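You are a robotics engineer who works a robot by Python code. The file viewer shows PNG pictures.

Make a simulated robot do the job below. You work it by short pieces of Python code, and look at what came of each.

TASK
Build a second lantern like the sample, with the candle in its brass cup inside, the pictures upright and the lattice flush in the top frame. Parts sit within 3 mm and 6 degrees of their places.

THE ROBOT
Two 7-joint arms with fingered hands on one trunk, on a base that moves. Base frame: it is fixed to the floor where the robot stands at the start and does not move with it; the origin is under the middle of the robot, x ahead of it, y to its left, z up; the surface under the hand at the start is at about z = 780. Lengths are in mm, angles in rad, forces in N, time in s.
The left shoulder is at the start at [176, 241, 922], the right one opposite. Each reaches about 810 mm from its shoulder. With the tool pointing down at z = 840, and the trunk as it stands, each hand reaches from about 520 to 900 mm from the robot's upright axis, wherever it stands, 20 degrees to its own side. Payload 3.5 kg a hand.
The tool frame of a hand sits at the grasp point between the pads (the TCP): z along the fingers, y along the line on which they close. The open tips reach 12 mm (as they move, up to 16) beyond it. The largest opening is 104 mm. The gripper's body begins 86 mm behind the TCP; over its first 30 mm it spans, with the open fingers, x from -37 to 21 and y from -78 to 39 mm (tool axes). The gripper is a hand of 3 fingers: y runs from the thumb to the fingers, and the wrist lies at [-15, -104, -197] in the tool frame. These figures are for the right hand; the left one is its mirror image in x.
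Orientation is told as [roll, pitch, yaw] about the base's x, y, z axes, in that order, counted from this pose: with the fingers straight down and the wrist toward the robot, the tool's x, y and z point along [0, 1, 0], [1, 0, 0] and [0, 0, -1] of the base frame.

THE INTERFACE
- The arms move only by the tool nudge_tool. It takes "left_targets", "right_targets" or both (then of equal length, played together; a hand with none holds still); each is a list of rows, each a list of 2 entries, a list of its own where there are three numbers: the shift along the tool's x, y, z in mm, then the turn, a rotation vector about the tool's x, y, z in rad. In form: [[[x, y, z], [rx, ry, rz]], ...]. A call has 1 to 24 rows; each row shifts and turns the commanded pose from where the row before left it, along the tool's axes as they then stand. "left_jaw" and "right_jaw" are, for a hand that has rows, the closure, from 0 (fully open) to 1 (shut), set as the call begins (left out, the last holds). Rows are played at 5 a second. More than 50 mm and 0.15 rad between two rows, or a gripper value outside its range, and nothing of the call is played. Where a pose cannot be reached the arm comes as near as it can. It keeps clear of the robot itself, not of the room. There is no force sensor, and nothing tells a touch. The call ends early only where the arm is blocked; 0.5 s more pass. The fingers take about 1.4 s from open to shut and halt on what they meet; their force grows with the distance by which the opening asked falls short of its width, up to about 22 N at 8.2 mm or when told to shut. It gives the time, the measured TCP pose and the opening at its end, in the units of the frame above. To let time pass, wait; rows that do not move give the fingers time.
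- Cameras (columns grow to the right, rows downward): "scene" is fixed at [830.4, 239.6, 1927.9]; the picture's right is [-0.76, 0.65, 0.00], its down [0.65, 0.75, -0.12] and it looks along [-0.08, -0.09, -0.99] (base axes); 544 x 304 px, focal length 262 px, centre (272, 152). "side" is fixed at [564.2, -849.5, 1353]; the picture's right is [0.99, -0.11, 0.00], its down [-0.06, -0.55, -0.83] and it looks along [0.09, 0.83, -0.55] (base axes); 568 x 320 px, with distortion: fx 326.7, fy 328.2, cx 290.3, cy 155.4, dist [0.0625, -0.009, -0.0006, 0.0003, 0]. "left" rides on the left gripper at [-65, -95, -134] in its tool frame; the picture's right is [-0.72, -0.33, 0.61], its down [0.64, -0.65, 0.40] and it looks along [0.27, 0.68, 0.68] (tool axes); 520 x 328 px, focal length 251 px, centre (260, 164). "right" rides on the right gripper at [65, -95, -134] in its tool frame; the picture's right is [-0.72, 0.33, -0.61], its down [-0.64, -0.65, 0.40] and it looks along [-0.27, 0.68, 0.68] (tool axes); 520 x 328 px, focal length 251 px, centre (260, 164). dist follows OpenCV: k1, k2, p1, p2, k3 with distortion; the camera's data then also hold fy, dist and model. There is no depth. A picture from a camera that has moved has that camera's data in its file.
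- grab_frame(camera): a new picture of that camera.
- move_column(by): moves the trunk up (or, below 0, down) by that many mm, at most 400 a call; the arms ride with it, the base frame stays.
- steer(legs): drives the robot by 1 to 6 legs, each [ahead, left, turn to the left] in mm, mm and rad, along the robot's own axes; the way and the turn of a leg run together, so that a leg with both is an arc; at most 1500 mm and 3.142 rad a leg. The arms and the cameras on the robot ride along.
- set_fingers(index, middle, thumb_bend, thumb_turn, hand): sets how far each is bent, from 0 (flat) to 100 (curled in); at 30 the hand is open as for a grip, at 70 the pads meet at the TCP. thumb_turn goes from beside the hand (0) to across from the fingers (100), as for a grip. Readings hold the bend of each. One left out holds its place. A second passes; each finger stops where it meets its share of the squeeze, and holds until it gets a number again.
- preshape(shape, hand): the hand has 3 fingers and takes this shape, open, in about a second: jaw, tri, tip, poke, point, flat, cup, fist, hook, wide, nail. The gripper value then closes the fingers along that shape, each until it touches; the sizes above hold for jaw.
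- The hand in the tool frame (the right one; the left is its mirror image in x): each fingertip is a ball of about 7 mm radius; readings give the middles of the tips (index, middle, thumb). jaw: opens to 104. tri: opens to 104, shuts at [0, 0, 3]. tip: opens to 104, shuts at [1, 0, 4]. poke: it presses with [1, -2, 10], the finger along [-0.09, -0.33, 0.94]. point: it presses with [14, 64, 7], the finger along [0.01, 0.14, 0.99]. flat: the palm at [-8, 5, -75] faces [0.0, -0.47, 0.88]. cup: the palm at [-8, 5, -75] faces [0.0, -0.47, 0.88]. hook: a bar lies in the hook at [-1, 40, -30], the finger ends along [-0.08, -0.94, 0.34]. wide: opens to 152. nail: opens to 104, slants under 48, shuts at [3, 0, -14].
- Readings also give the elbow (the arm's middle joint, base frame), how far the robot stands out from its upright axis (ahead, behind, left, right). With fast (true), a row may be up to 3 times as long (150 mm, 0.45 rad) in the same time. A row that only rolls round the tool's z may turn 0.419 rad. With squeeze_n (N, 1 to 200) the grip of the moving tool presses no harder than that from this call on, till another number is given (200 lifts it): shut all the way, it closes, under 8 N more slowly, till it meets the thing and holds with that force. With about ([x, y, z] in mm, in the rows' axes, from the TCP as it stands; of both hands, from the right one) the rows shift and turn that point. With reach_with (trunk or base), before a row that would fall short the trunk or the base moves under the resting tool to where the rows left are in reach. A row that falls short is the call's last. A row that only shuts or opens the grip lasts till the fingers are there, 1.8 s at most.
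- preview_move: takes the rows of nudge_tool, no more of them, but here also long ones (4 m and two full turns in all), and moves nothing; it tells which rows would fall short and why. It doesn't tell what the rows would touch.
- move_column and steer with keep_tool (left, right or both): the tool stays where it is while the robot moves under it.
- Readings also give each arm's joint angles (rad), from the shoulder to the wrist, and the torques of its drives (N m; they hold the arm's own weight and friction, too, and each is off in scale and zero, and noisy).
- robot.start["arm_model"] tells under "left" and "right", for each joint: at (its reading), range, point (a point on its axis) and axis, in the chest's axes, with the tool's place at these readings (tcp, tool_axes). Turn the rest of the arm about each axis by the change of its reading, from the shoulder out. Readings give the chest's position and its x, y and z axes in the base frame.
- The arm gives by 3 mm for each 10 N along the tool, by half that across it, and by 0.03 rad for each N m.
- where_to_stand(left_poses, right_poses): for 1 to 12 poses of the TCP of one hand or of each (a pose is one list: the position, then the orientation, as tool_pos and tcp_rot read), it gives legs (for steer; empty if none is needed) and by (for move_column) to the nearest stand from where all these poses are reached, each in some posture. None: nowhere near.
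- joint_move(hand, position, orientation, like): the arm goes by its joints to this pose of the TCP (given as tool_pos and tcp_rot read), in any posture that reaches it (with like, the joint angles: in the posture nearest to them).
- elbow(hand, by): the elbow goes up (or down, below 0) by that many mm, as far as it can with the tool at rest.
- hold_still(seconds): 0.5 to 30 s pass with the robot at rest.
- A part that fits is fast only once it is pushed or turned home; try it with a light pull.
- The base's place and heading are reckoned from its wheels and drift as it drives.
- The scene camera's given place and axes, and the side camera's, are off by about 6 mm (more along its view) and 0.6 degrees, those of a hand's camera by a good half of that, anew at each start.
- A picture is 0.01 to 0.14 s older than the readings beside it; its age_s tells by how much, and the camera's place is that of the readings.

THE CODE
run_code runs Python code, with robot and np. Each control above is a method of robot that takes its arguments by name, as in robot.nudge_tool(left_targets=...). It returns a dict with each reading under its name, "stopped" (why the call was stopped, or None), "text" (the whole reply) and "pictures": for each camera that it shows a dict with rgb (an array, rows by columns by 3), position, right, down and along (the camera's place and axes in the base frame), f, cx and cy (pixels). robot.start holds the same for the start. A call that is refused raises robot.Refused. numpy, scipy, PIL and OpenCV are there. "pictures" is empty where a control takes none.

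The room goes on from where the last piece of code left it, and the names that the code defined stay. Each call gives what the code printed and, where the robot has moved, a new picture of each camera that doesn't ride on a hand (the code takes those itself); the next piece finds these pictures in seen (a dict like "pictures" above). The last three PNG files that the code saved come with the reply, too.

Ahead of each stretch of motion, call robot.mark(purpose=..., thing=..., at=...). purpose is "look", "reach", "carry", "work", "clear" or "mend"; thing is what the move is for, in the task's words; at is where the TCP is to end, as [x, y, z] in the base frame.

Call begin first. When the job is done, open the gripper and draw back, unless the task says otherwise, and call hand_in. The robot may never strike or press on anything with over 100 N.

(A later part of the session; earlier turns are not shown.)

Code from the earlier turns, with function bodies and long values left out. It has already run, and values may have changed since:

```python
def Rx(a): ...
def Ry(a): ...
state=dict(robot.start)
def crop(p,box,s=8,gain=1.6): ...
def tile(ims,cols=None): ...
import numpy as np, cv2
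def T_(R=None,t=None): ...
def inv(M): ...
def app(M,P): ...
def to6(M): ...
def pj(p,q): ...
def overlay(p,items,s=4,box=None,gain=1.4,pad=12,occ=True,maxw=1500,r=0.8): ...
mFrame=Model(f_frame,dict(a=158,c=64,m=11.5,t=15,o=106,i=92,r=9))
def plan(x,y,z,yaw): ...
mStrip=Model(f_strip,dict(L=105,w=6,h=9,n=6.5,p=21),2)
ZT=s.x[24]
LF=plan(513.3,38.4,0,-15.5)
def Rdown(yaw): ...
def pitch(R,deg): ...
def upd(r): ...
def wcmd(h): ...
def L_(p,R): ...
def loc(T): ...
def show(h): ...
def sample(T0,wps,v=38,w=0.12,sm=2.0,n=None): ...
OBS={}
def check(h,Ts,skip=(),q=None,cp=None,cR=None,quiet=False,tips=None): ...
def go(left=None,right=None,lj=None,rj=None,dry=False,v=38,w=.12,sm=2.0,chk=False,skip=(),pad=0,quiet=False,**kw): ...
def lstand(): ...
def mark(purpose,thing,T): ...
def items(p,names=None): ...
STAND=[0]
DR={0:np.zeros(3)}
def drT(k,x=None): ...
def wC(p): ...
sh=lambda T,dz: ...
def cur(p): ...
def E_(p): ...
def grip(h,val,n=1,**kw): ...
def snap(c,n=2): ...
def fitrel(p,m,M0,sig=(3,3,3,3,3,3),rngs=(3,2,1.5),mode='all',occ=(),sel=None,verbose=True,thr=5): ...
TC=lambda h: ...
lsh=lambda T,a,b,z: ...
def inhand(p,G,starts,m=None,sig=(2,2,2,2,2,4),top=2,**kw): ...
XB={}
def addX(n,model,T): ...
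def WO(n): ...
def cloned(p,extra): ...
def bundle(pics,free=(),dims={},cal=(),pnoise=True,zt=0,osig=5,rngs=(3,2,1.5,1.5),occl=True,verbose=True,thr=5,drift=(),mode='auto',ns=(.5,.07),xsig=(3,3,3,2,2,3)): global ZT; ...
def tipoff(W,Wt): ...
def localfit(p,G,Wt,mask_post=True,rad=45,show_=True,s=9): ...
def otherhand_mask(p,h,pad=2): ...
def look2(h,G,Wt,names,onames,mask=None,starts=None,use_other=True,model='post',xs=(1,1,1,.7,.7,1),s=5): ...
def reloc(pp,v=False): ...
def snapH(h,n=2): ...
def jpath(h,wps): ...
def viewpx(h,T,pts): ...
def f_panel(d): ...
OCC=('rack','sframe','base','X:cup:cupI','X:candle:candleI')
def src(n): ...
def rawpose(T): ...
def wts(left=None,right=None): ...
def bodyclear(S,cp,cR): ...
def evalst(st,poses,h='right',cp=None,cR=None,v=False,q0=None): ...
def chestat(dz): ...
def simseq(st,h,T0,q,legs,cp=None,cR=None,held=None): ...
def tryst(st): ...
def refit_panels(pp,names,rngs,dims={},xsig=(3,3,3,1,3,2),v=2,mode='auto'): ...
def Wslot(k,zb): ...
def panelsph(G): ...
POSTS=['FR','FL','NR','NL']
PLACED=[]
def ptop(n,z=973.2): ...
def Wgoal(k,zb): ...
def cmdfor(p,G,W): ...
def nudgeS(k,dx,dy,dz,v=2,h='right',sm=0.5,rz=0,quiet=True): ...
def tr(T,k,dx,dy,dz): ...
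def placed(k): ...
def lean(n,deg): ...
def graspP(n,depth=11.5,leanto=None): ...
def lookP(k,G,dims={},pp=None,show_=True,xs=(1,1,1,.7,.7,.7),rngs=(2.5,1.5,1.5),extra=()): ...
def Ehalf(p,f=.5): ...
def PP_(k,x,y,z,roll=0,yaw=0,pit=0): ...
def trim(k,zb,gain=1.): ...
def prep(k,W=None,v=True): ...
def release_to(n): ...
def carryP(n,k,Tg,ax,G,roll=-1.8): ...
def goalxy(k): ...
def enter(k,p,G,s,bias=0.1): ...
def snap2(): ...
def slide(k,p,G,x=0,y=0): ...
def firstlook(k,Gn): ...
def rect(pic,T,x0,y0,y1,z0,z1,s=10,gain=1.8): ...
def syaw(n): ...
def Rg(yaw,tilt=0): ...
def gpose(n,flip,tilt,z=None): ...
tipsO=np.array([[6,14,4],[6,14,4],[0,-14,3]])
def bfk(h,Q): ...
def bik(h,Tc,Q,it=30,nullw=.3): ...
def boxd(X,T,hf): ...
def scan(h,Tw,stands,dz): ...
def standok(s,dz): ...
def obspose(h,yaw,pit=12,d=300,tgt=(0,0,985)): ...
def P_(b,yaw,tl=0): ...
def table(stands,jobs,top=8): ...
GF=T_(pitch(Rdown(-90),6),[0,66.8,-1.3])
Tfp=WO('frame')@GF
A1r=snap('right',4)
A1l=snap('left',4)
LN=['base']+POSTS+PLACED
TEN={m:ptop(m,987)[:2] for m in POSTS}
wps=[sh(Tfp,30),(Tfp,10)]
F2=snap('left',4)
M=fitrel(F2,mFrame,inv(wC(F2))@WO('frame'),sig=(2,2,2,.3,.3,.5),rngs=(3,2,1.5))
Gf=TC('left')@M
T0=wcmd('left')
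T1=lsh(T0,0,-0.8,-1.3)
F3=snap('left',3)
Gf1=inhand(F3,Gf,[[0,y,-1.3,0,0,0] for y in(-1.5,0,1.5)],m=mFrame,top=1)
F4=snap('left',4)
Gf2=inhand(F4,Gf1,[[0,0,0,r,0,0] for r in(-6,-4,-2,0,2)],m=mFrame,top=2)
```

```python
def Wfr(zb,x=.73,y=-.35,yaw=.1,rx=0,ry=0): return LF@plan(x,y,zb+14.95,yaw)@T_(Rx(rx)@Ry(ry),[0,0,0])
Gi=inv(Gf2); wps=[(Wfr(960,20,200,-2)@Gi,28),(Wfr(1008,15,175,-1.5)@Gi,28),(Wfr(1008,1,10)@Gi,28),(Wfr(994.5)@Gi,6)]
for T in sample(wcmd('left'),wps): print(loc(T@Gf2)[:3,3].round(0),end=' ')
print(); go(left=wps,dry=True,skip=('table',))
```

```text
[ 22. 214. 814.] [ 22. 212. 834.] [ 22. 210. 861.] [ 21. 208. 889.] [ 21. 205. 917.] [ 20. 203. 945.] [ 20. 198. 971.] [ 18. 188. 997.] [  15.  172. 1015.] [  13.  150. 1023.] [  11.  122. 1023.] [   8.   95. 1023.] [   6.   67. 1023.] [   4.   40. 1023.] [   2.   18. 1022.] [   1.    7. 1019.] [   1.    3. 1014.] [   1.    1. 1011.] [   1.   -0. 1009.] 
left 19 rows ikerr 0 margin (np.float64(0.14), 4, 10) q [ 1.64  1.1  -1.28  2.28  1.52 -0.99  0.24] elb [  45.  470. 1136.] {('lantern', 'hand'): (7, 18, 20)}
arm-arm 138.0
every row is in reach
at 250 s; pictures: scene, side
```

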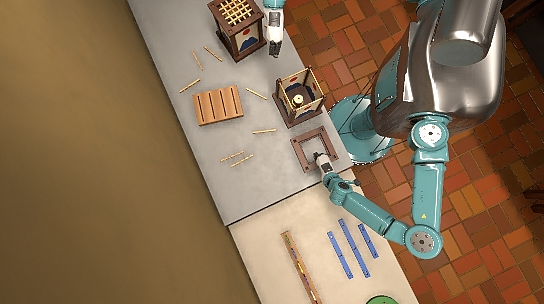

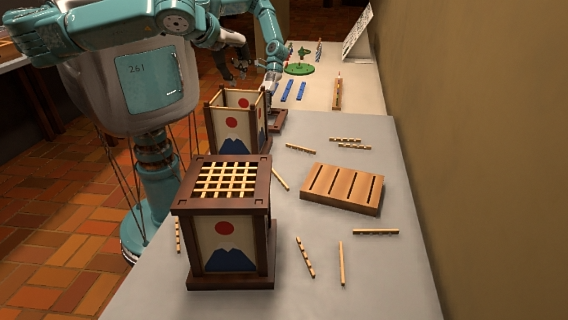

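```python
go(left=wps,pad=1)
def lookF(G,pp=None,starts=None,show_=True):
    if pp is None: p=snap('left',5); q=snap('right',5); q['mask']|=otherhand_mask(q,'left')
    else: p,q=pp
    if starts is not None: G=inhand(p,G,starts,m=mFrame,top=2)
    addX('h','frame',cur(p)@G); nm=['h']+LN; pics=[(p,nm),(q,nm+['rack'])]
    bundle(pics,free=['h'],xsig=(1,1,1,.7,.7,.5),verbose=False,rngs=(2.5,1.5,1.5)); addX('h','frame',WO('h'))
    bundle(pics,free=['h']+POSTS+PLACED,xsig=(.4,.4,.4,.2,.2,.4),verbose=False,rngs=(1.5,1.5))
    G2=inv(cur(p))@WO('h'); print('slip',to6(G2@inv(G)),'track',to6(inv(drT(p['stand'])@p['cmd'])@cur(p))); P=loc(WO('h')); print('frame',to6(P)); o=[]
    for n,(sa,sb) in zip(POSTS,[(1,-1),(1,1),(-1,-1),(-1,1)]):
        m=app(P,[sa*64,sb*64,-14.95]); d=m[:2]-ptop(n,min(m[2],987))[:2]; o.append(np.r_[d,m[2]]); print('  ',n,'mortise-tenon',d,'z %.1f'%m[2],'top',ptop(n,987)[:2])
    lookF.o=np.array(o)
    if show_: tile([overlay(p,items(p,nm),3,box=(200,40,520,328)),overlay(q,items(q,nm),3.3,box=(0,20,260,282))]).save('a.png')
    return p,q,G2
p,q,Gf3=lookF(Gf2,starts=[[0,0,0,r,s,0] for r in(-1.5,0,1.5,3) for s in(-1.5,0,1.5)])
```

```text
left at [   1.21   65.05 1009.3 ] rpy [ -1.6   -7.91 -89.45] err(tool) [-0.54  1.45 -0.76 -0.36 -0.29 -0.11] open 19.8 q [ 1.68  1.11 -1.34  2.27  1.52 -0.95  0.24] elb [  45.  468. 1145.]
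219.7 [ 0.45 -1.45 -1.93  0.89 -1.65  0.05]
218.0 [ 0.44 -1.46 -1.95  0.88 -1.65  0.05]
slip [-0.2   1.18  1.82 -0.68  1.81 -1.22] track [ 0.34  0.61  0.51 -0.29 -0.19 -0.13]
frame [   2.72   -0.71 1009.17   -0.07    0.21    1.39]
   FR mortise-tenon [3.24 1.21] z 994.1 top [ 64.96 -64.36]
   FL mortise-tenon [0.43 1.31] z 993.9 top [64.66 63.5 ]
   NR mortise-tenon [ 3.71 -1.58] z 994.5 top [-63.47 -64.68]
   NL mortise-tenon [ 0.31 -1.46] z 994.4 top [-63.18  63.15]
at 254 s; pictures: scene, side, a.png
```

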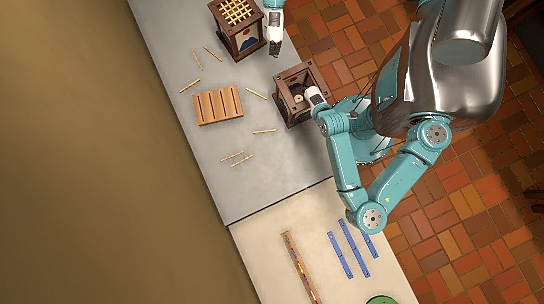

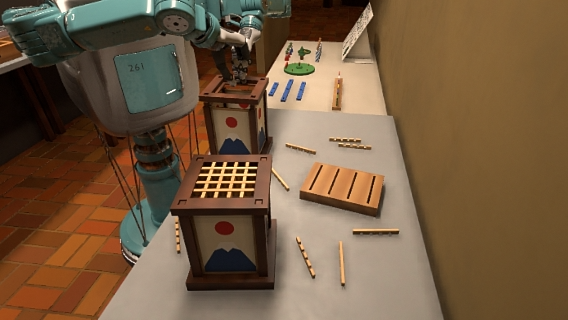

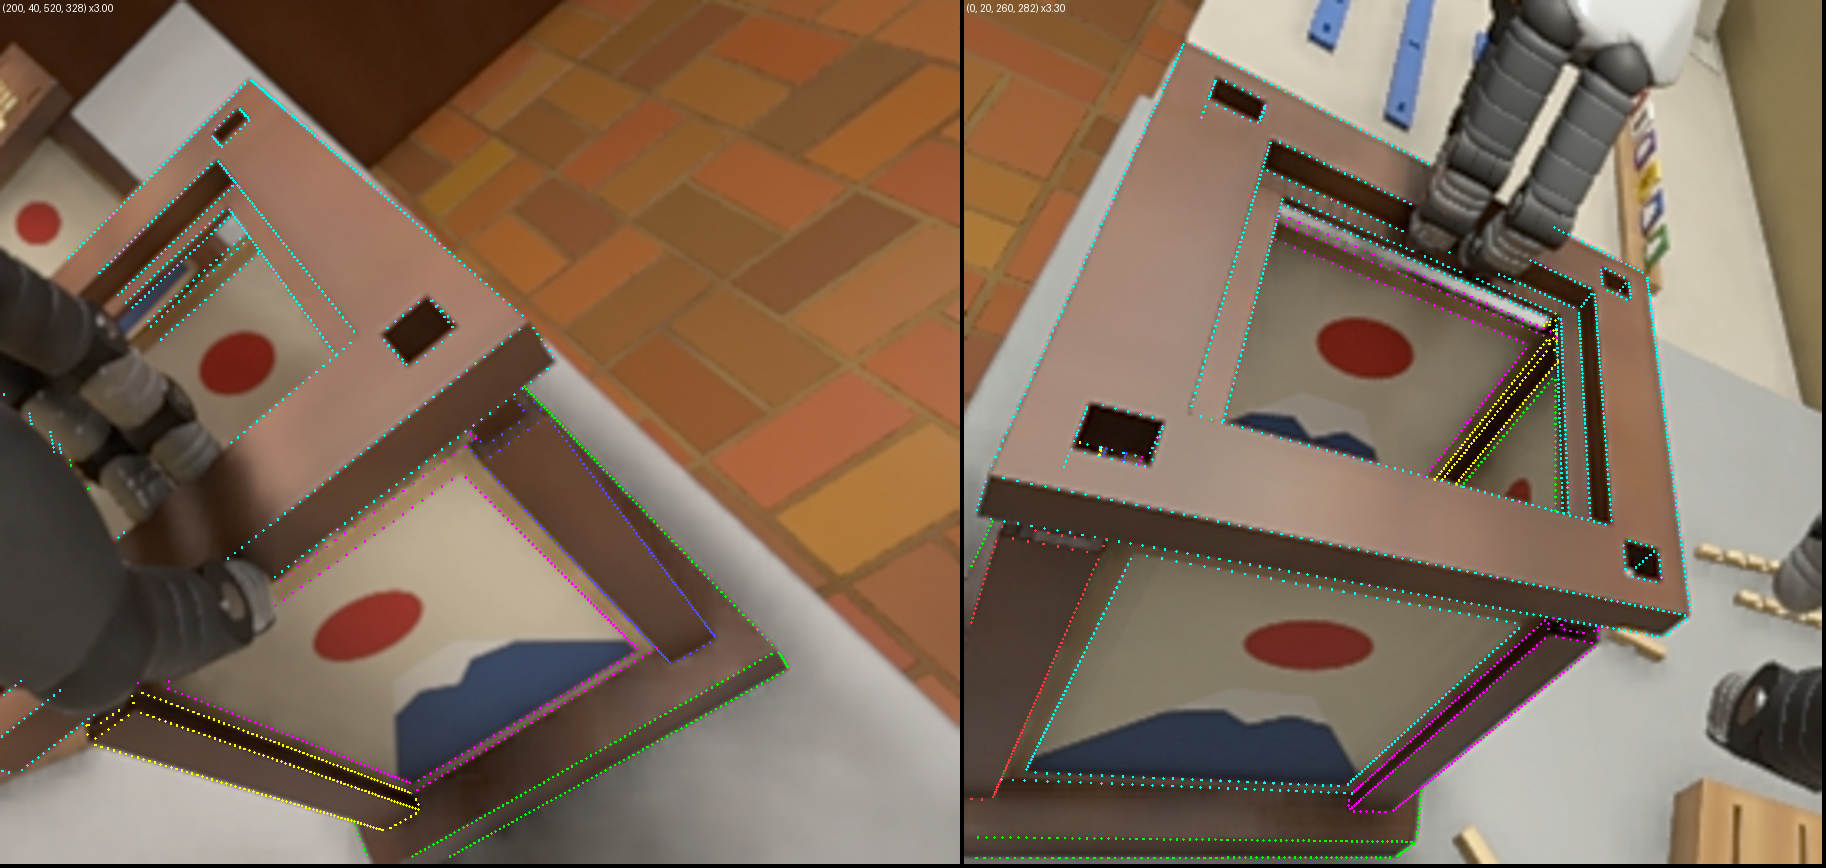

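```python
def fgoal():
    o=lookF.o; P=to6(loc(WO('h'))); c=np.array([(1,-1),(1,1),(-1,-1),(-1,1)])*64.; d=o[:,:2]; m=d.mean(0); th=np.degrees((c[:,0]*d[:,1]-c[:,1]*d[:,0]).sum()/(c**2).sum())
    print('offset',m,'yaw %.2f'%th); return P[0]-m[0],P[1]-m[1],P[5]-th,P[3],P[4]
x,y,yaw,rx,ry=fgoal()
mark('work','top frame',Wfr(974)@inv(Gf3))
go(left=[(E_(p)@Wfr(990.0,x,y,yaw,rx,ry)@inv(Gf3),2.5)],sm=1)
p,q,Gf3=lookF(Gf3); fgoal()
```

```text
offset [ 1.92 -0.13] yaw 1.32
left at [   0.89   65.05 1004.8 ] rpy [ -1.43  -7.56 -90.65] err(tool) [-0.44  1.57 -0.47 -0.02 -0.1  -0.23] open 19.8 q [ 1.67  1.11 -1.34  2.27  1.53 -0.95  0.2 ] elb [  43.  467. 1143.]
slip [-0.06 -0.05 -0.12  0.05 -0.04  0.08] track [-0.11  0.42  0.33  0.01 -0.16 -0.24]
frame [   0.33   -0.28 1004.8     0.28    0.23    0.1 ]
   FR mortise-tenon [-0.5   0.22] z 989.3 top [ 64.88 -64.31]
   FL mortise-tenon [-0.42  0.38] z 989.9 top [64.58 63.53]
   NR mortise-tenon [-0.08  0.57] z 989.8 top [-63.53 -64.88]
   NL mortise-tenon [-0.56  0.35] z 990.4 top [-63.27  63.33]
offset [-0.39  0.38] yaw 0.01
at 255 s; pictures: scene, side, a.png
```

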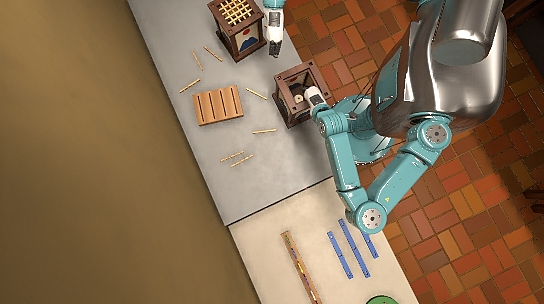

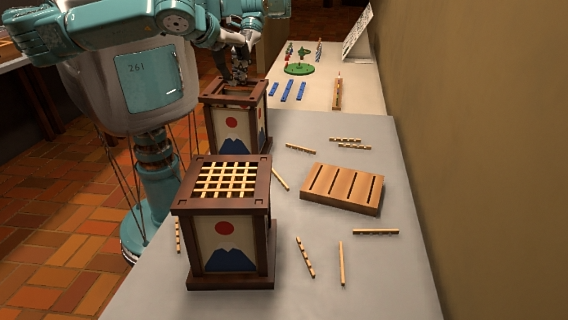

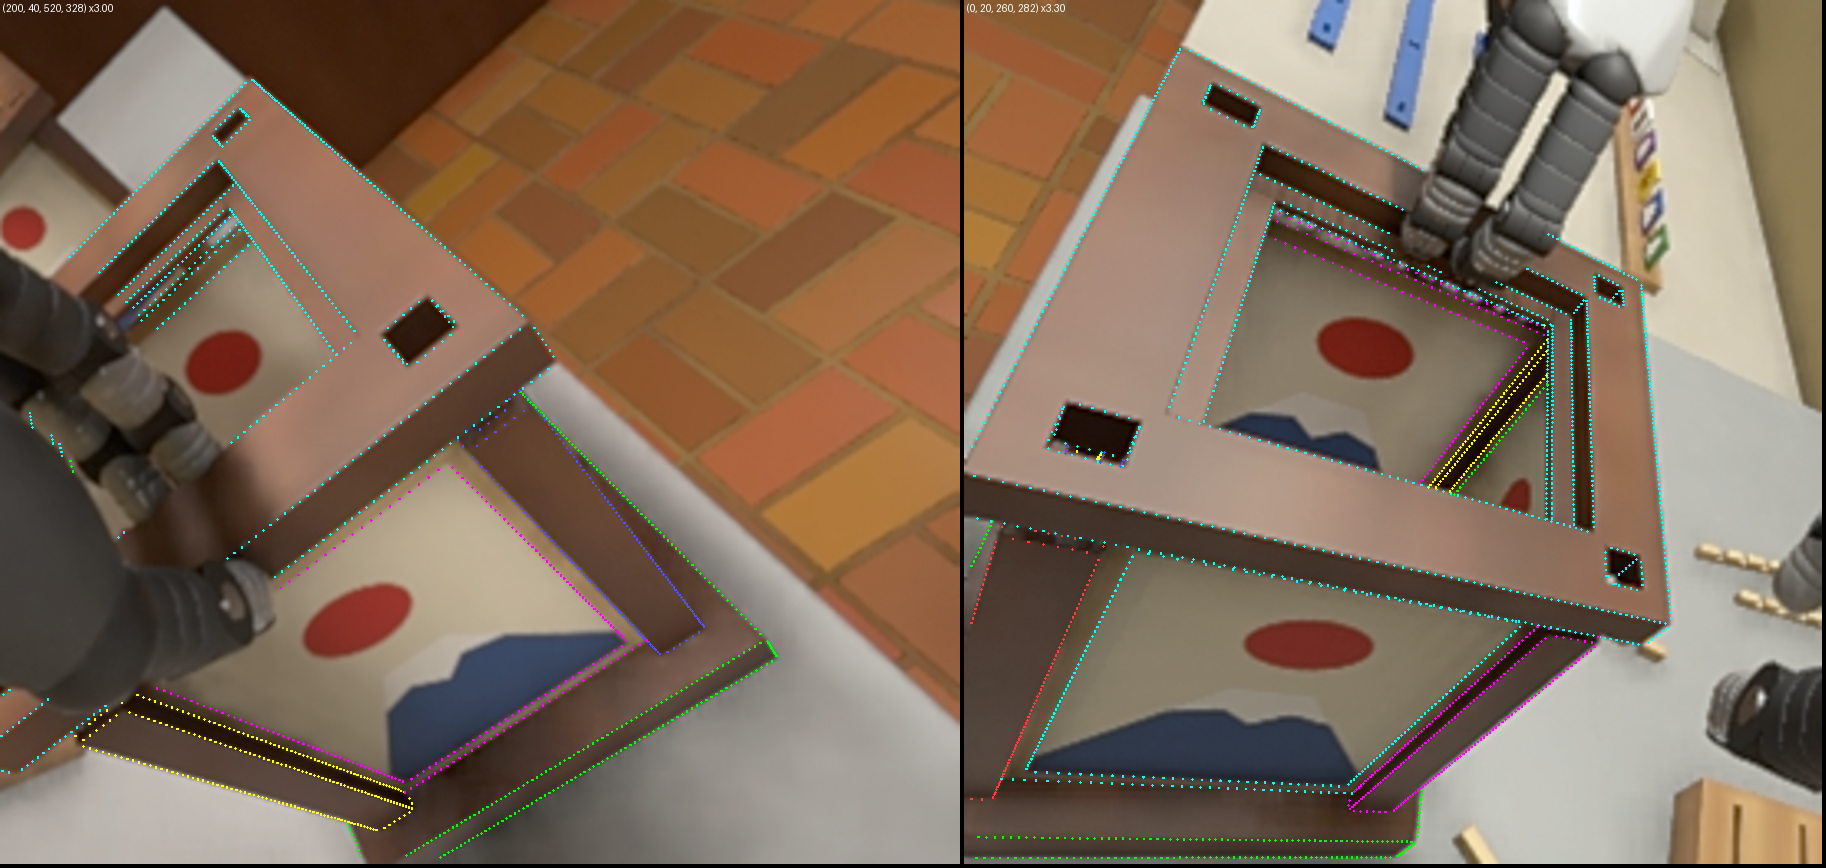

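```python
T0=wcmd('left')
go(left=[(lsh(T0,.35,-.35,-1.2),1.2),(lsh(T0,.35,-.35,-6),1.5)],sm=.5)
p,q,Gf4=lookF(Gf3)
```

```text
left at [  1.57  64.22 997.1 ] rpy [ -1.43  -7.56 -90.65] err(tool) [-0.06  1.82  1.27 -0.02 -0.1  -0.23] open 19.8 q [ 1.66  1.11 -1.35  2.27  1.51 -0.94  0.2 ] elb [  43.  467. 1140.]
slip [ 0.02 -0.02 -0.06 -0.01 -0.01 -0.  ] track [-0.25  0.32  0.04 -0.02 -0.11 -0.23]
frame [  0.56  -0.47 999.18   0.25   0.19   0.1 ]
   FR mortise-tenon [-0.17  0.04] z 983.7 top [ 64.79 -64.33]
   FL mortise-tenon [-0.1   0.15] z 984.3 top [64.49 63.56]
   NR mortise-tenon [0.22 0.34] z 984.2 top [-63.6  -64.85]
   NL mortise-tenon [-0.31  0.29] z 984.7 top [-63.29  63.2 ]
at 256 s; pictures: scene, side, a.png
```

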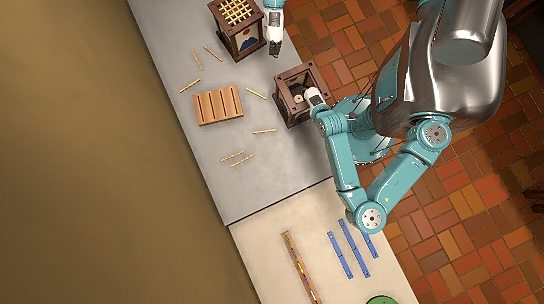

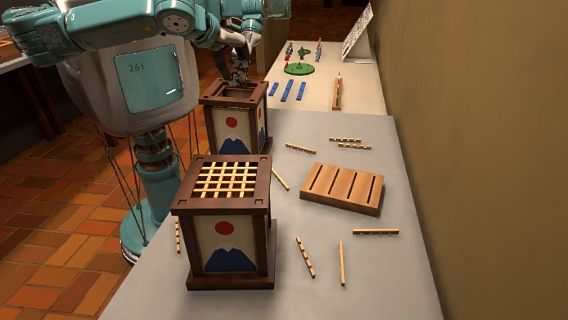

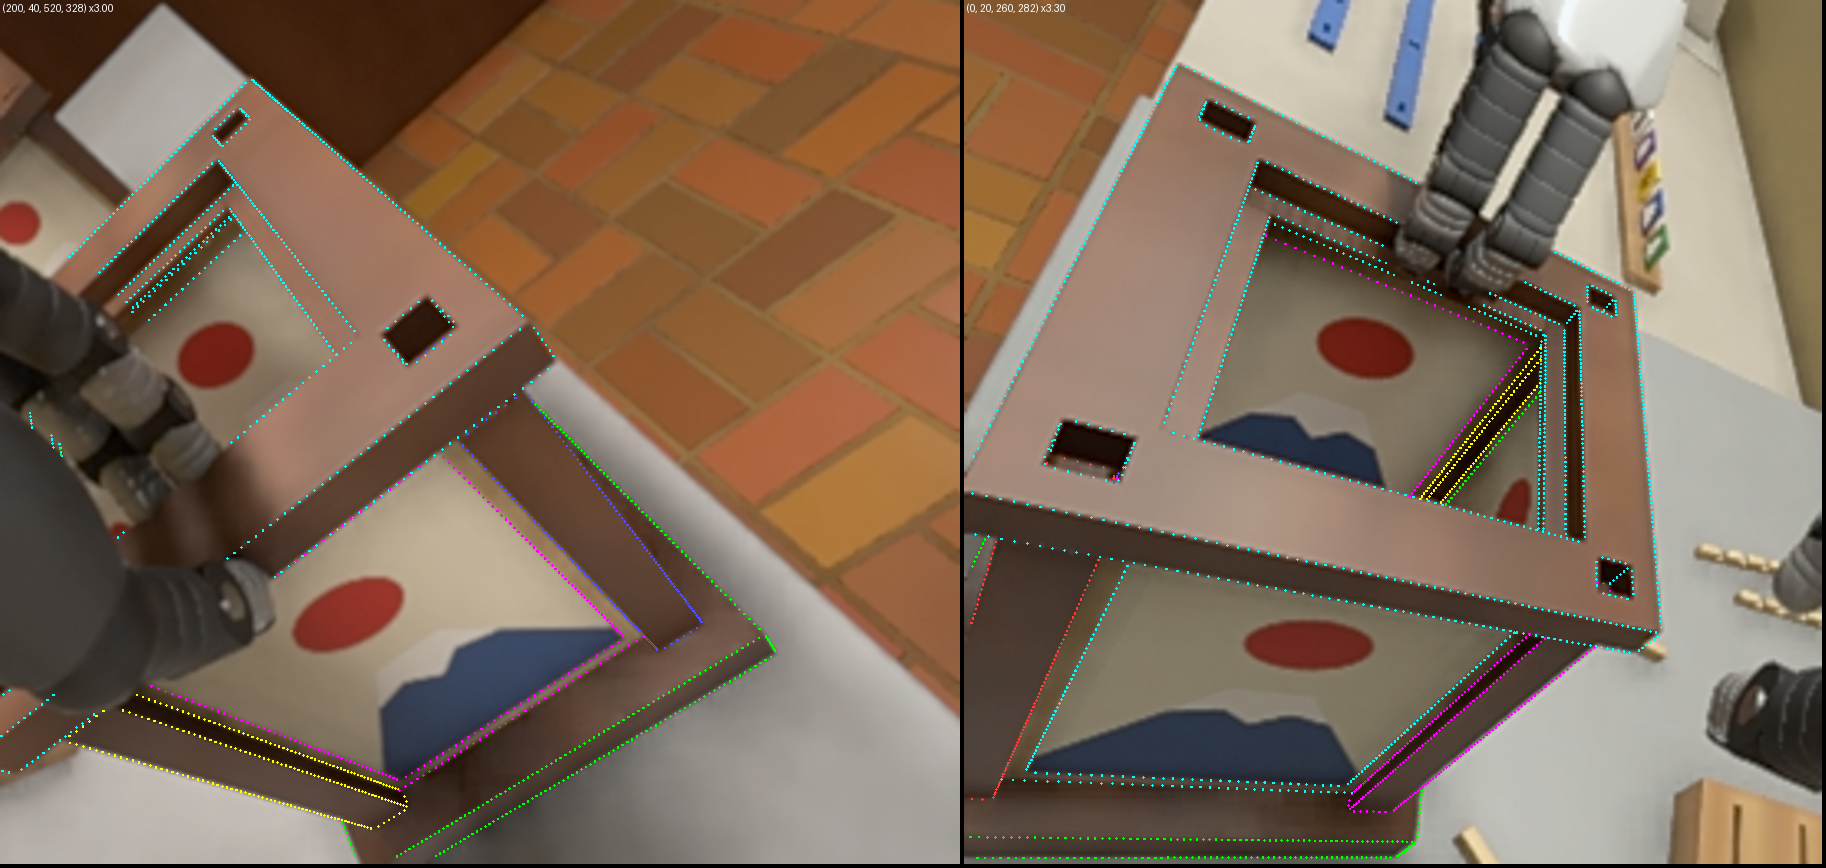

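```python
T0=wcmd('left')
go(left=[(lsh(T0,0,0,-8),4),(lsh(T0,0,0,-11.3),2)],sm=1)
p,q,Gf5=lookF(Gf4)
```

```text
left at [  1.74  64.69 987.4 ] rpy [ -1.43  -7.68 -90.83] err(tool) [ 0.06  1.57 -0.38 -0.13 -0.12 -0.06] open 20.2 q [ 1.63  1.11 -1.36  2.27  1.49 -0.92  0.2 ] elb [  43.  472. 1135.]
slip [ 0.2   0.09 -0.14 -0.21  0.27  0.15] track [ 0.1   0.49 -1.52 -0.08 -0.1  -0.17]
frame [  0.96  -0.5  989.88  -0.02  -0.12  -0.06]
   FR mortise-tenon [ 0.04 -0.27] z 975.1 top [ 64.88 -64.29]
   FL mortise-tenon [ 0.51 -0.18] z 975.0 top [64.54 63.61]
   NR mortise-tenon [0.38 0.2 ] z 974.8 top [-63.49 -64.64]
   NL mortise-tenon [ 0.05 -0.05] z 974.8 top [-62.97  63.62]
at 257 s; pictures: scene, side, a.png
```

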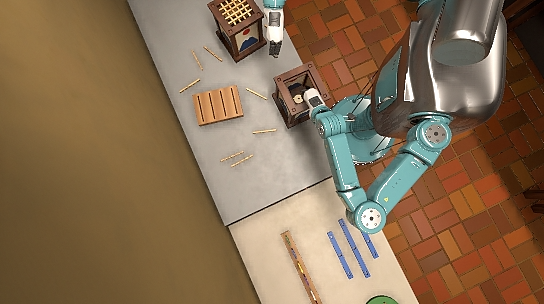

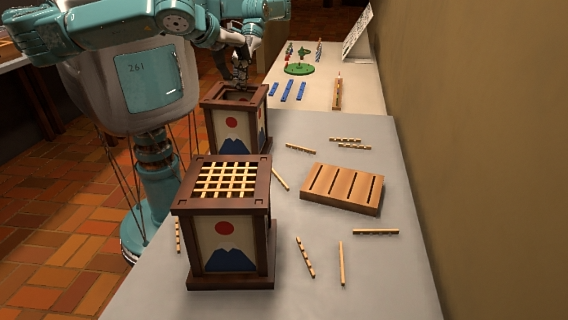

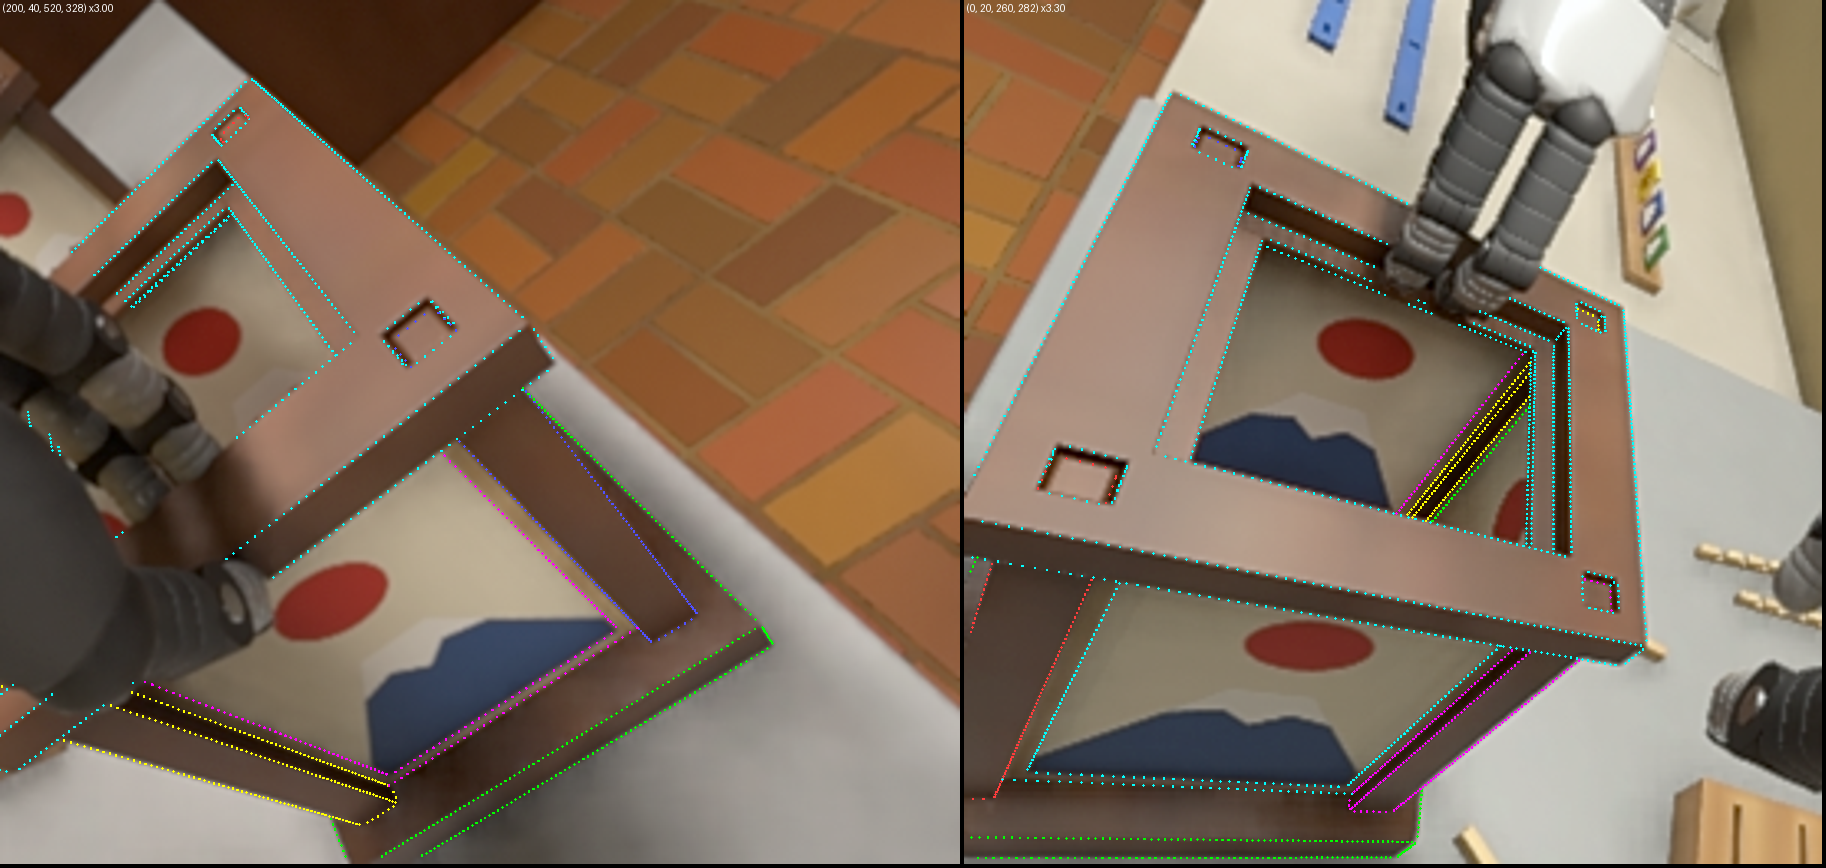

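```python
addX('top','frame',WO('h')); LN=['base']+POSTS+PLACED+['top']; OBS['lantern']=(LF@T_(np.eye(3),[.8,-.5,885]),[80,80,105])
T0=wcmd('left'); mark('clear','top frame',sh(T0,50))
grip('left',0.62)
go(left=[(sh(T0,20),14),lsh(T0,15,15,50)],quiet=True)
r=upd(robot.preshape(shape='tip',hand='left')); print(r['left_fingertips'])
HH=mStrip.dims['h']/2
def graspS(n,flip,tilt,s=0.,dep=.8,pit=0):
    """ball centres dep below the strip's top, at s along it (s>0: towards the robot-side end given by tool +x)"""
    T=loc(WO(n)); R=pitch(Rdown(syaw(n)+90+flip),pit)@Ry(tilt); ax=Rdown(syaw(n)+90+flip)[:,0]
    return L_(np.array([T[0,3],T[1,3],ZT+2*HH-dep])+s*ax-R@np.array([0,0,3.6]),R)
Tg=graspS('s1',180,25,s=-11); print(loc(Tg)); Th=sh(Tg,35)
wps=[L_([160,140,1030],Rg(-88,15)),L_([270,135,900],Rg(-87,25)),Th]
check('left',sample(wcmd('left'),wps),tips=tipsO)
mark('reach','lattice strip',Tg)
go(left=wps,lj=0.83)
Z1=snap('left',4); q=snap('right',4); q['mask']|=otherhand_mask(q,'left'); print(state['left_fingertips'])
tile([overlay(Z1,items(Z1,['s1','s2']),3,box=(200,60,520,328)),overlay(q,items(q,LN+['s1','s2']),3,box=(0,20,320,288))]).save('a.png')
```

```text
left at [  1.62  63.71 987.2 ] rpy [ -1.43  -7.79 -90.65] err(tool) [-0.03  2.51 -0.05 -0.25 -0.1  -0.22] open 39.6 q [ 1.63  1.11 -1.36  2.27  1.48 -0.91  0.2 ] elb [  44.  472. 1135.]
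tips [ -6.2  27.9   4.2  10.4  28.    4.1   0.6 -28.1   3.2] bend [55.0, 54.0, 55.0, 100.0]
[[0.0, 55.1, 3.3], [9.3, -2.8, -44.9], [-0.1, -58.1, 2.1]]
[[  0.9    0.05   0.42 313.61]
 [  0.05  -1.     0.02 128.21]
 [  0.42   0.    -0.91 794.6 ]
 [  0.     0.     0.     1.  ]]
left 13 rows ikerr 0 margin (np.float64(0.31), 4, 0) q [ 1.37  0.93 -1.42  1.26  1.51 -0.6  -0.81] elb [  51.  427. 1078.] {}
left at [313.48 126.75 828.5 ] rpy [ 24.87  -0.11 -87.22] err(tool) [-0.66  1.45  0.9  -0.26 -0.13  0.29] open 19.8 q [ 1.39  0.93 -1.45  1.27  1.53 -0.59 -0.81] elb [  51.  424. 1081.]
[[0.0, 16.4, 3.3], [8.7, -3.5, -46.9], [-0.2, -16.7, 2.4]]
at 264 s; pictures: scene, side, a.png
```

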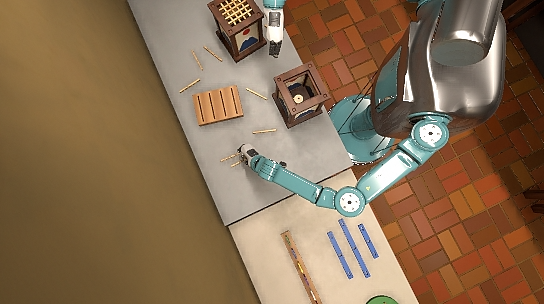

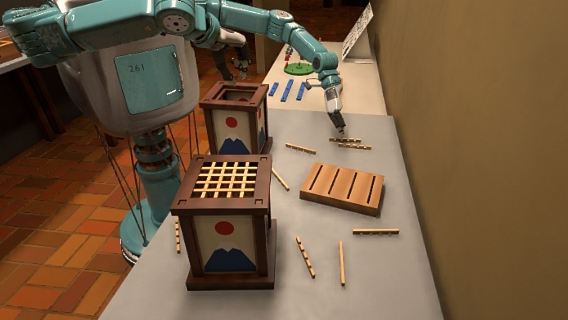

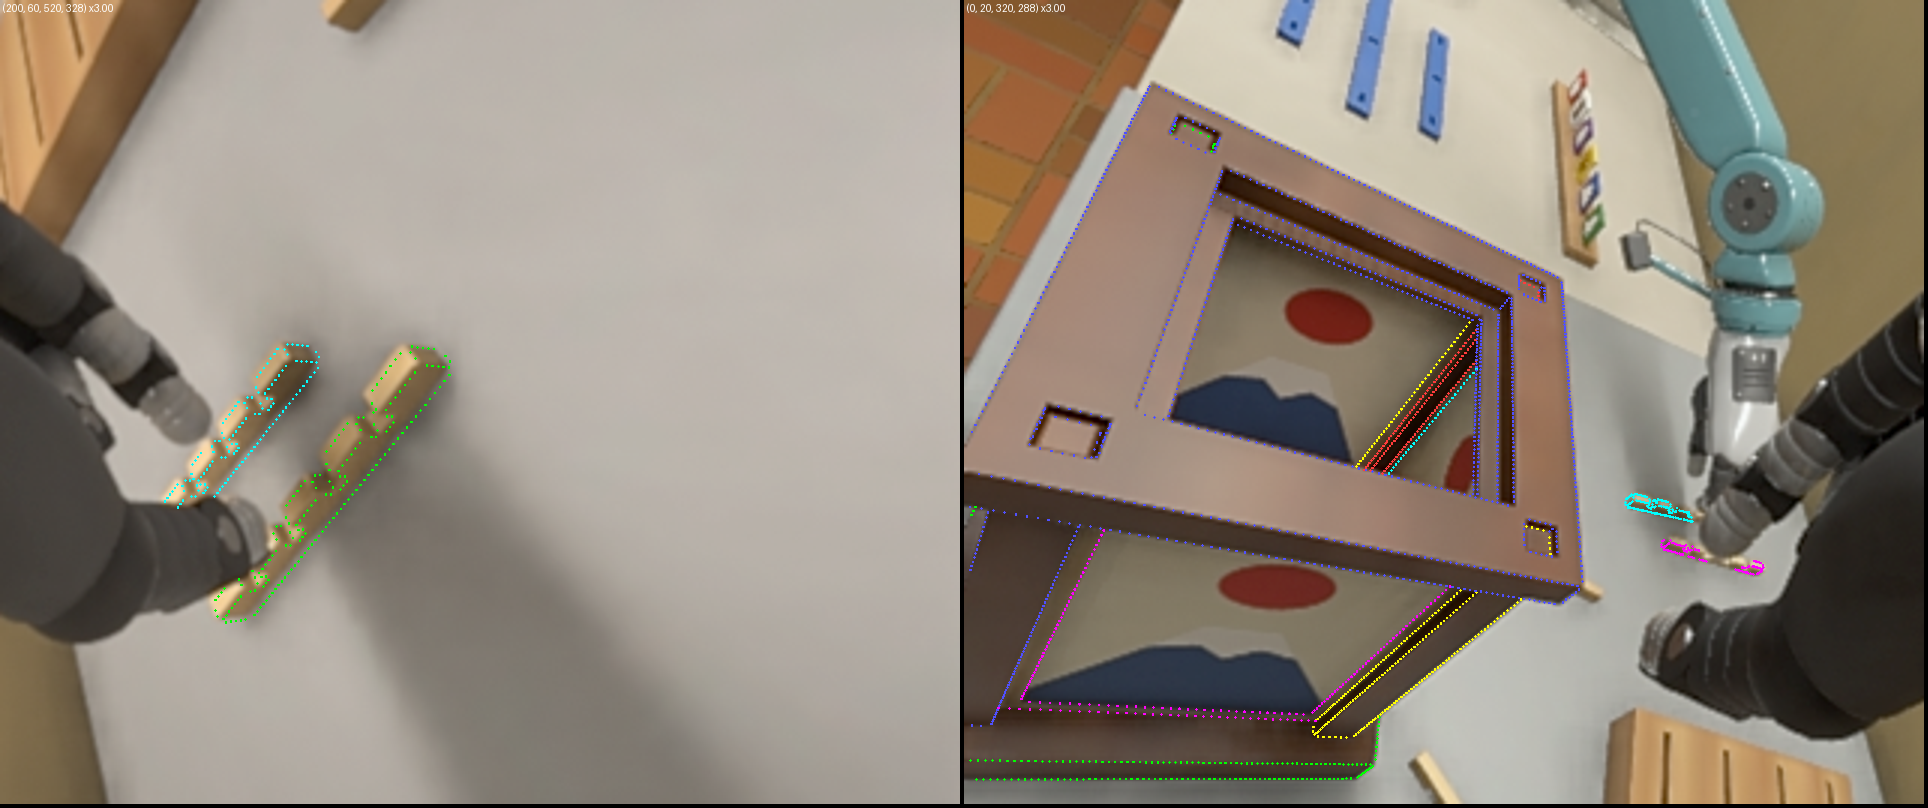

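```python
def tipsin(p,G): return app(inv(G),np.array(p['tips'])[[0,2]])
bundle([(Z1,['s1','s2','rack'])],free=['s1','s2'],osig=1.0,rngs=(3,2,1.5),verbose=2)
Tg=E_(Z1)@graspS('s1',180,25,s=-11); print(to6(inv(wcmd('left'))@Tg))
go(left=[(sh(Tg,8),12),(Tg,4)],sm=1.5)
Z2=snap('left',4); bundle([(Z2,['s1','s2'])],free=['s1'],osig=.5,rngs=(2.5,1.5),verbose=2); Gs=inv(cur(Z2))@WO('s1'); print('tips in strip',tipsin(Z2,Gs),'top',HH)
overlay(Z2,items(Z2,['s1','s2']),6,box=(220,110,400,290)).save('a.png')
```

```text
fit 167:0.20 130:0.12 159:0.08
s1 [862.31  74.8  -12.41]; s2 [883.6   31.13 -17.69]; ('n', 0) [ 0.44  0.38  0.08 -0.04  0.01 -0.04]
[-13.59  -0.69  31.38   0.21   0.16  -0.1 ]
left at [313.3  127.32 794.3 ] rpy [ 24.87  -0.17 -86.59] err(tool) [-1.66  1.55  0.45 -0.26 -0.3  -0.2 ] open 19.8 q [ 1.32  0.89 -1.44  1.2   1.54 -0.53 -0.86] elb [  49.  418. 1064.]
fit 71:0.32 51:0.18
s1 [862.19  74.61 -12.44]; ('n', 0) [-0.05  0.69 -0.12 -0.04 -0.01  0.01]
tips in strip [[-10.82 -15.28   6.06]
 [-11.6   17.82   6.73]] top 5.630877285513677
at 265 s; pictures: scene, side, a.png
```

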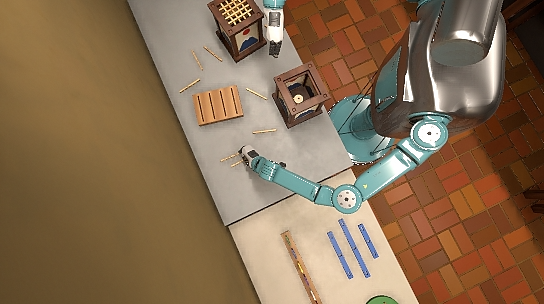

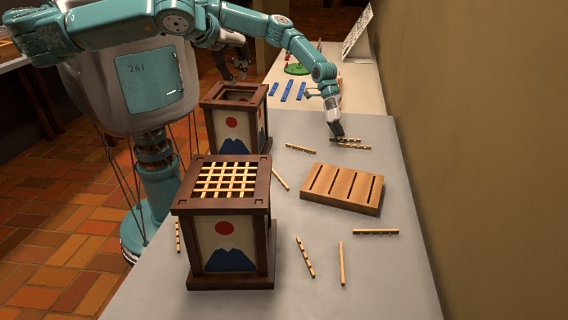

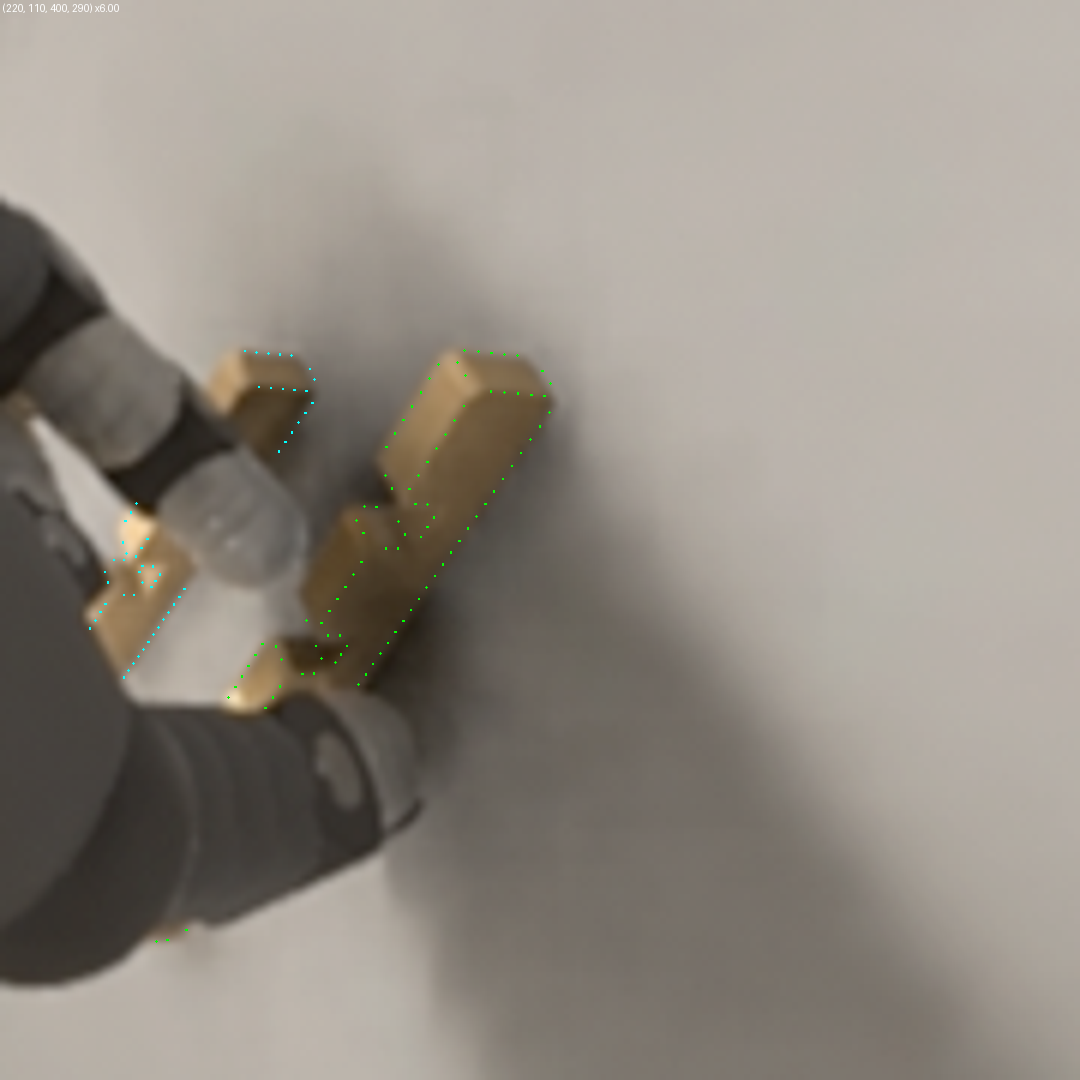

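```python
def shiftS(h,W,d,v=2,sm=.5,**kw):
    T=wcmd(h).copy(); T[:3,3]+=W[:3,:3]@np.array(d,float); return go(**{h:[(T,v)]},sm=sm,quiet=True,**kw)
shiftS('left',WO('s1'),[.2,-1.2,-1.1])
grip('left',1.0,squeeze_n=4)
Z3=snap('left',4)
mark('carry','lattice strip',P_(33,-90,25))
go(left=[(sh(wcmd('left'),20),8)],sm=1,quiet=True)
Z4=snap('left',4); print(state['left_fingertips'],state['left_opening'])
G0=inv(graspS('s1',180,25,s=-11))@WO('s1')
Gs=inhand(Z4,G0,[[x,y,z,r,0,0] for x in(-1,1) for y in(-1,1) for z in(-1,1) for r in(-6,0,6)],m=mStrip,sig=(1,1,1,5,2,2),top=3); print('tips in strip',tipsin(Z4,Gs))
tile([crop(Z3,(240,130,360,280),6,1.8),overlay(Z4,[(mStrip,inv(TC('left'))@Gs)],6,box=(240,130,360,280),gain=1.8)]).save('a.png')
```

```text
left at [314.52 126.44 794.  ] rpy [ 24.87  -0.17 -86.59] err(tool) [-0.44  1.3   0.14 -0.26 -0.3  -0.2 ] open 3.3 q [ 1.32  0.89 -1.44  1.19  1.54 -0.53 -0.86] elb [  52.  414. 1063.]
tips [ -1.2   8.1   4.3   8.3  -4.2 -49.2   0.7  -8.8   3.8] bend [69.0, 94.0, 69.0, 100.0]
[[-1.2, 8.1, 4.3], [8.9, -3.4, -55.2], [0.0, -7.8, 3.2]] 0.3
57.6 [-0.84  0.68 -0.95  2.19 -0.19  4.21]
57.0 [-0.72  0.88 -0.63  2.03 -0.12  4.05]
56.6 [-1.    0.32 -1.37  1.73 -0.31  4.14]
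tips in strip [[-10.23  -7.62   3.69]
 [-10.42   8.35   4.15]]
at 268 s; pictures: scene, side, a.png
```

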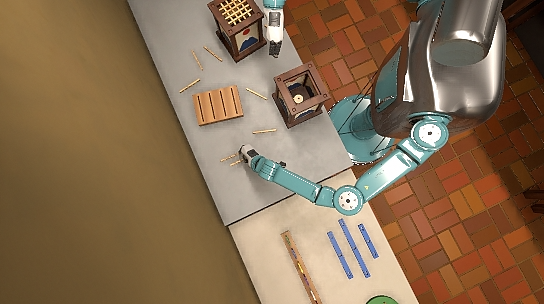

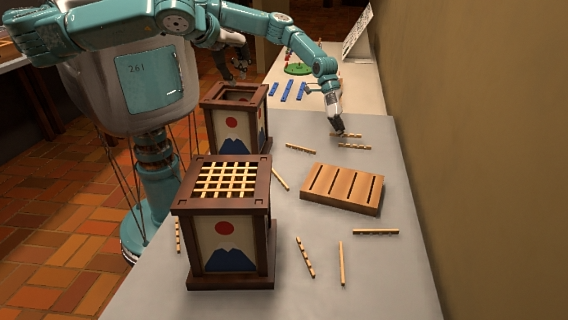

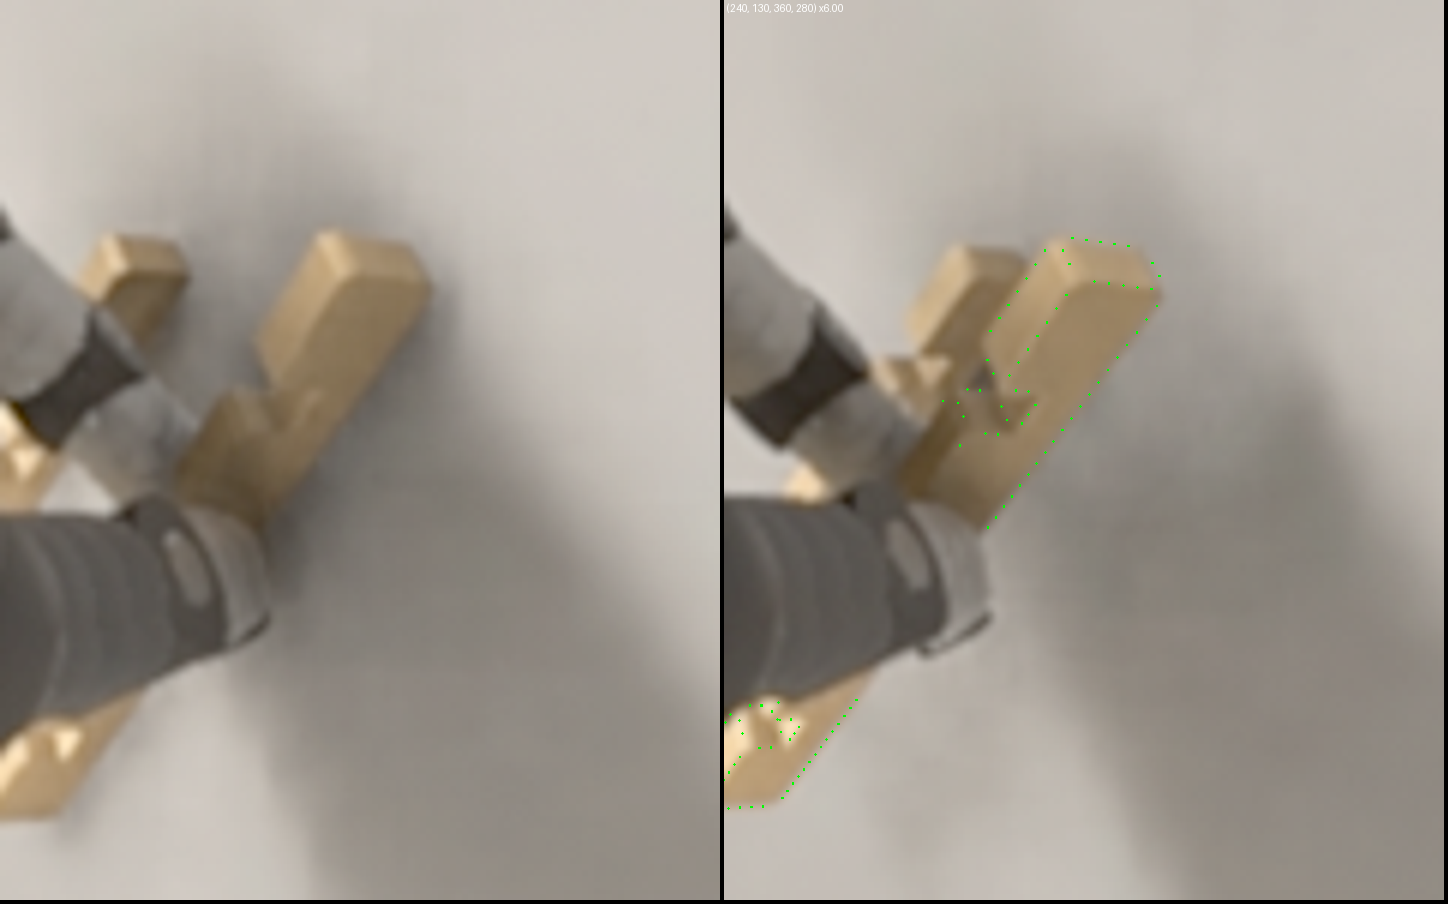

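```python
bundle([(q,LN+['rack'])],free=['top']+POSTS+PLACED,xsig=(.4,.4,.2,.1,.1,.3),verbose=False,rngs=(2,1.5)); print('top',to6(loc(WO('top')))); addX('top','frame',WO('top'))
ZS=-mFrame.dims['r']+HH; LAT=[]
def WU(b,dz=0,x=0,yaw=0): return WO('top')@plan(x,b,ZS+dz,yaw)
def WD(a,dz=0,y=0,yaw=0,d=90): return WO('top')@plan(a,y,ZS+dz,d+yaw)@T_(Rx(180),[0,0,0])
OCC_=OCC
def lookS(h,G,Wt,pp=None,starts=None,show_=True,rngs=(3,2,1.5),xs=(1,1,1,3,1.5,1.5),freeL=False):
    o='right' if h=='left' else 'left'
    if pp is None: p=snap(h,5); q=snap(o,5); q['mask']|=otherhand_mask(q,h,pad=1)
    else: p,q=pp
    if starts is not None: G=inhand(p,G,starts,m=mStrip,sig=(1,1,1,5,2,2),top=2)
    addX('h','strip',cur(p)@G); nm=['h','top']+LAT; pics=[(p,nm+['base']),(q,nm+['base']+POSTS)]
    bundle(pics,free=['h'],xsig=xs,verbose=False,rngs=rngs); addX('h','strip',WO('h'))
    bundle(pics,free=['h','top']+(LAT if freeL else []),xsig=(.5,.5,.5,1.5,.5,.5),verbose=False,rngs=(1.5,1.5))
    G2=inv(cur(p))@WO('h'); W=Wt() if callable(Wt) else Wt; e=to6(inv(W)@WO('h')); lookS.e=e
    print('slip',to6(inv(G)@G2),'track',to6(inv(drT(p['stand'])@p['cmd'])@cur(p))); print('strip vs goal (along, across, up, roll, pitch, yaw)',e,'| tips',tipsin(p,G2).ravel(),'top',to6(loc(WO('top'))))
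    if show_:
        ims=[]
        for pic in(p,q):
            uv=pj(pic,app(inv(wC(pic))@WO('top'),[[x,y,0] for x in(-56,56) for y in(-56,56)])); bx=(int(max(uv[:,0].min()-5,0)),int(max(uv[:,1].min()-15,0)),int(min(uv[:,0].max()+5,520)),int(min(uv[:,1].max()+8,328)))
            ims.append(overlay(pic,items(pic,nm),min(7,900/(bx[2]-bx[0])),box=bx,gain=1.6))
        tile(ims).save('a.png')
    return p,q,G2
Th=WU(33,15.5)@inv(Gs)
wps=[lsh(Th,230,70,-60),lsh(Th,150,45,30),lsh(Th,20,5,22),(Th,6)]
check('left',sample(wcmd('left'),wps)); print(loc(Th))
go(left=wps,pad=1)
p,q,Gs=lookS('left',Gs,lambda:WU(33),starts=[[0,0,0,0,ry,rz] for ry in(-2,0,2) for rz in(-2,0,2)])
```

```text
top [  0.82  -0.56 989.99   0.    -0.08   0.04]
left 18 rows ikerr 0 margin (np.float64(0.05), 4, 16) q [ 1.77  0.78 -1.42  2.46  0.93 -1.39  0.65] elb [  70.  376. 1156.] {('table', 'hand'): (30, 0, 12), ('lantern', 'hand'): (6, 17, 12)}
[[   0.9     0.05    0.43  -10.61]
 [   0.07   -1.     -0.04   33.13]
 [   0.42    0.07   -0.9  1007.12]
 [   0.      0.      0.      1.  ]]
left at [  -9.96   31.62 1005.9 ] rpy [ 25.04  -3.72 -87.16] err(tool) [-0.04  1.46  1.44  0.01 -0.14  0.09] open 0.5 q [ 1.76  0.78 -1.4   2.46  0.94 -1.4   0.64] elb [  71.  375. 1150.]
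57.9 [-0.14  0.47  0.1   1.55 -0.15 -2.41]
57.8 [-0.16  0.46  0.08  1.69 -0.21 -2.3 ]
slip [-0.07 -1.83 -1.87  0.55  2.2  -2.13] track [-0.15  0.18  0.39 -0.01 -0.11  0.1 ]
strip vs goal (along, across, up, roll, pitch, yaw) [-0.17 -1.81 13.15  0.92  2.67  0.64] | tips [-10.48  -5.73   5.39 -11.05   9.66   5.91] top [  0.91  -0.67 989.85  -0.02  -0.07   0.  ]
at 273 s; pictures: scene, side, a.png
```

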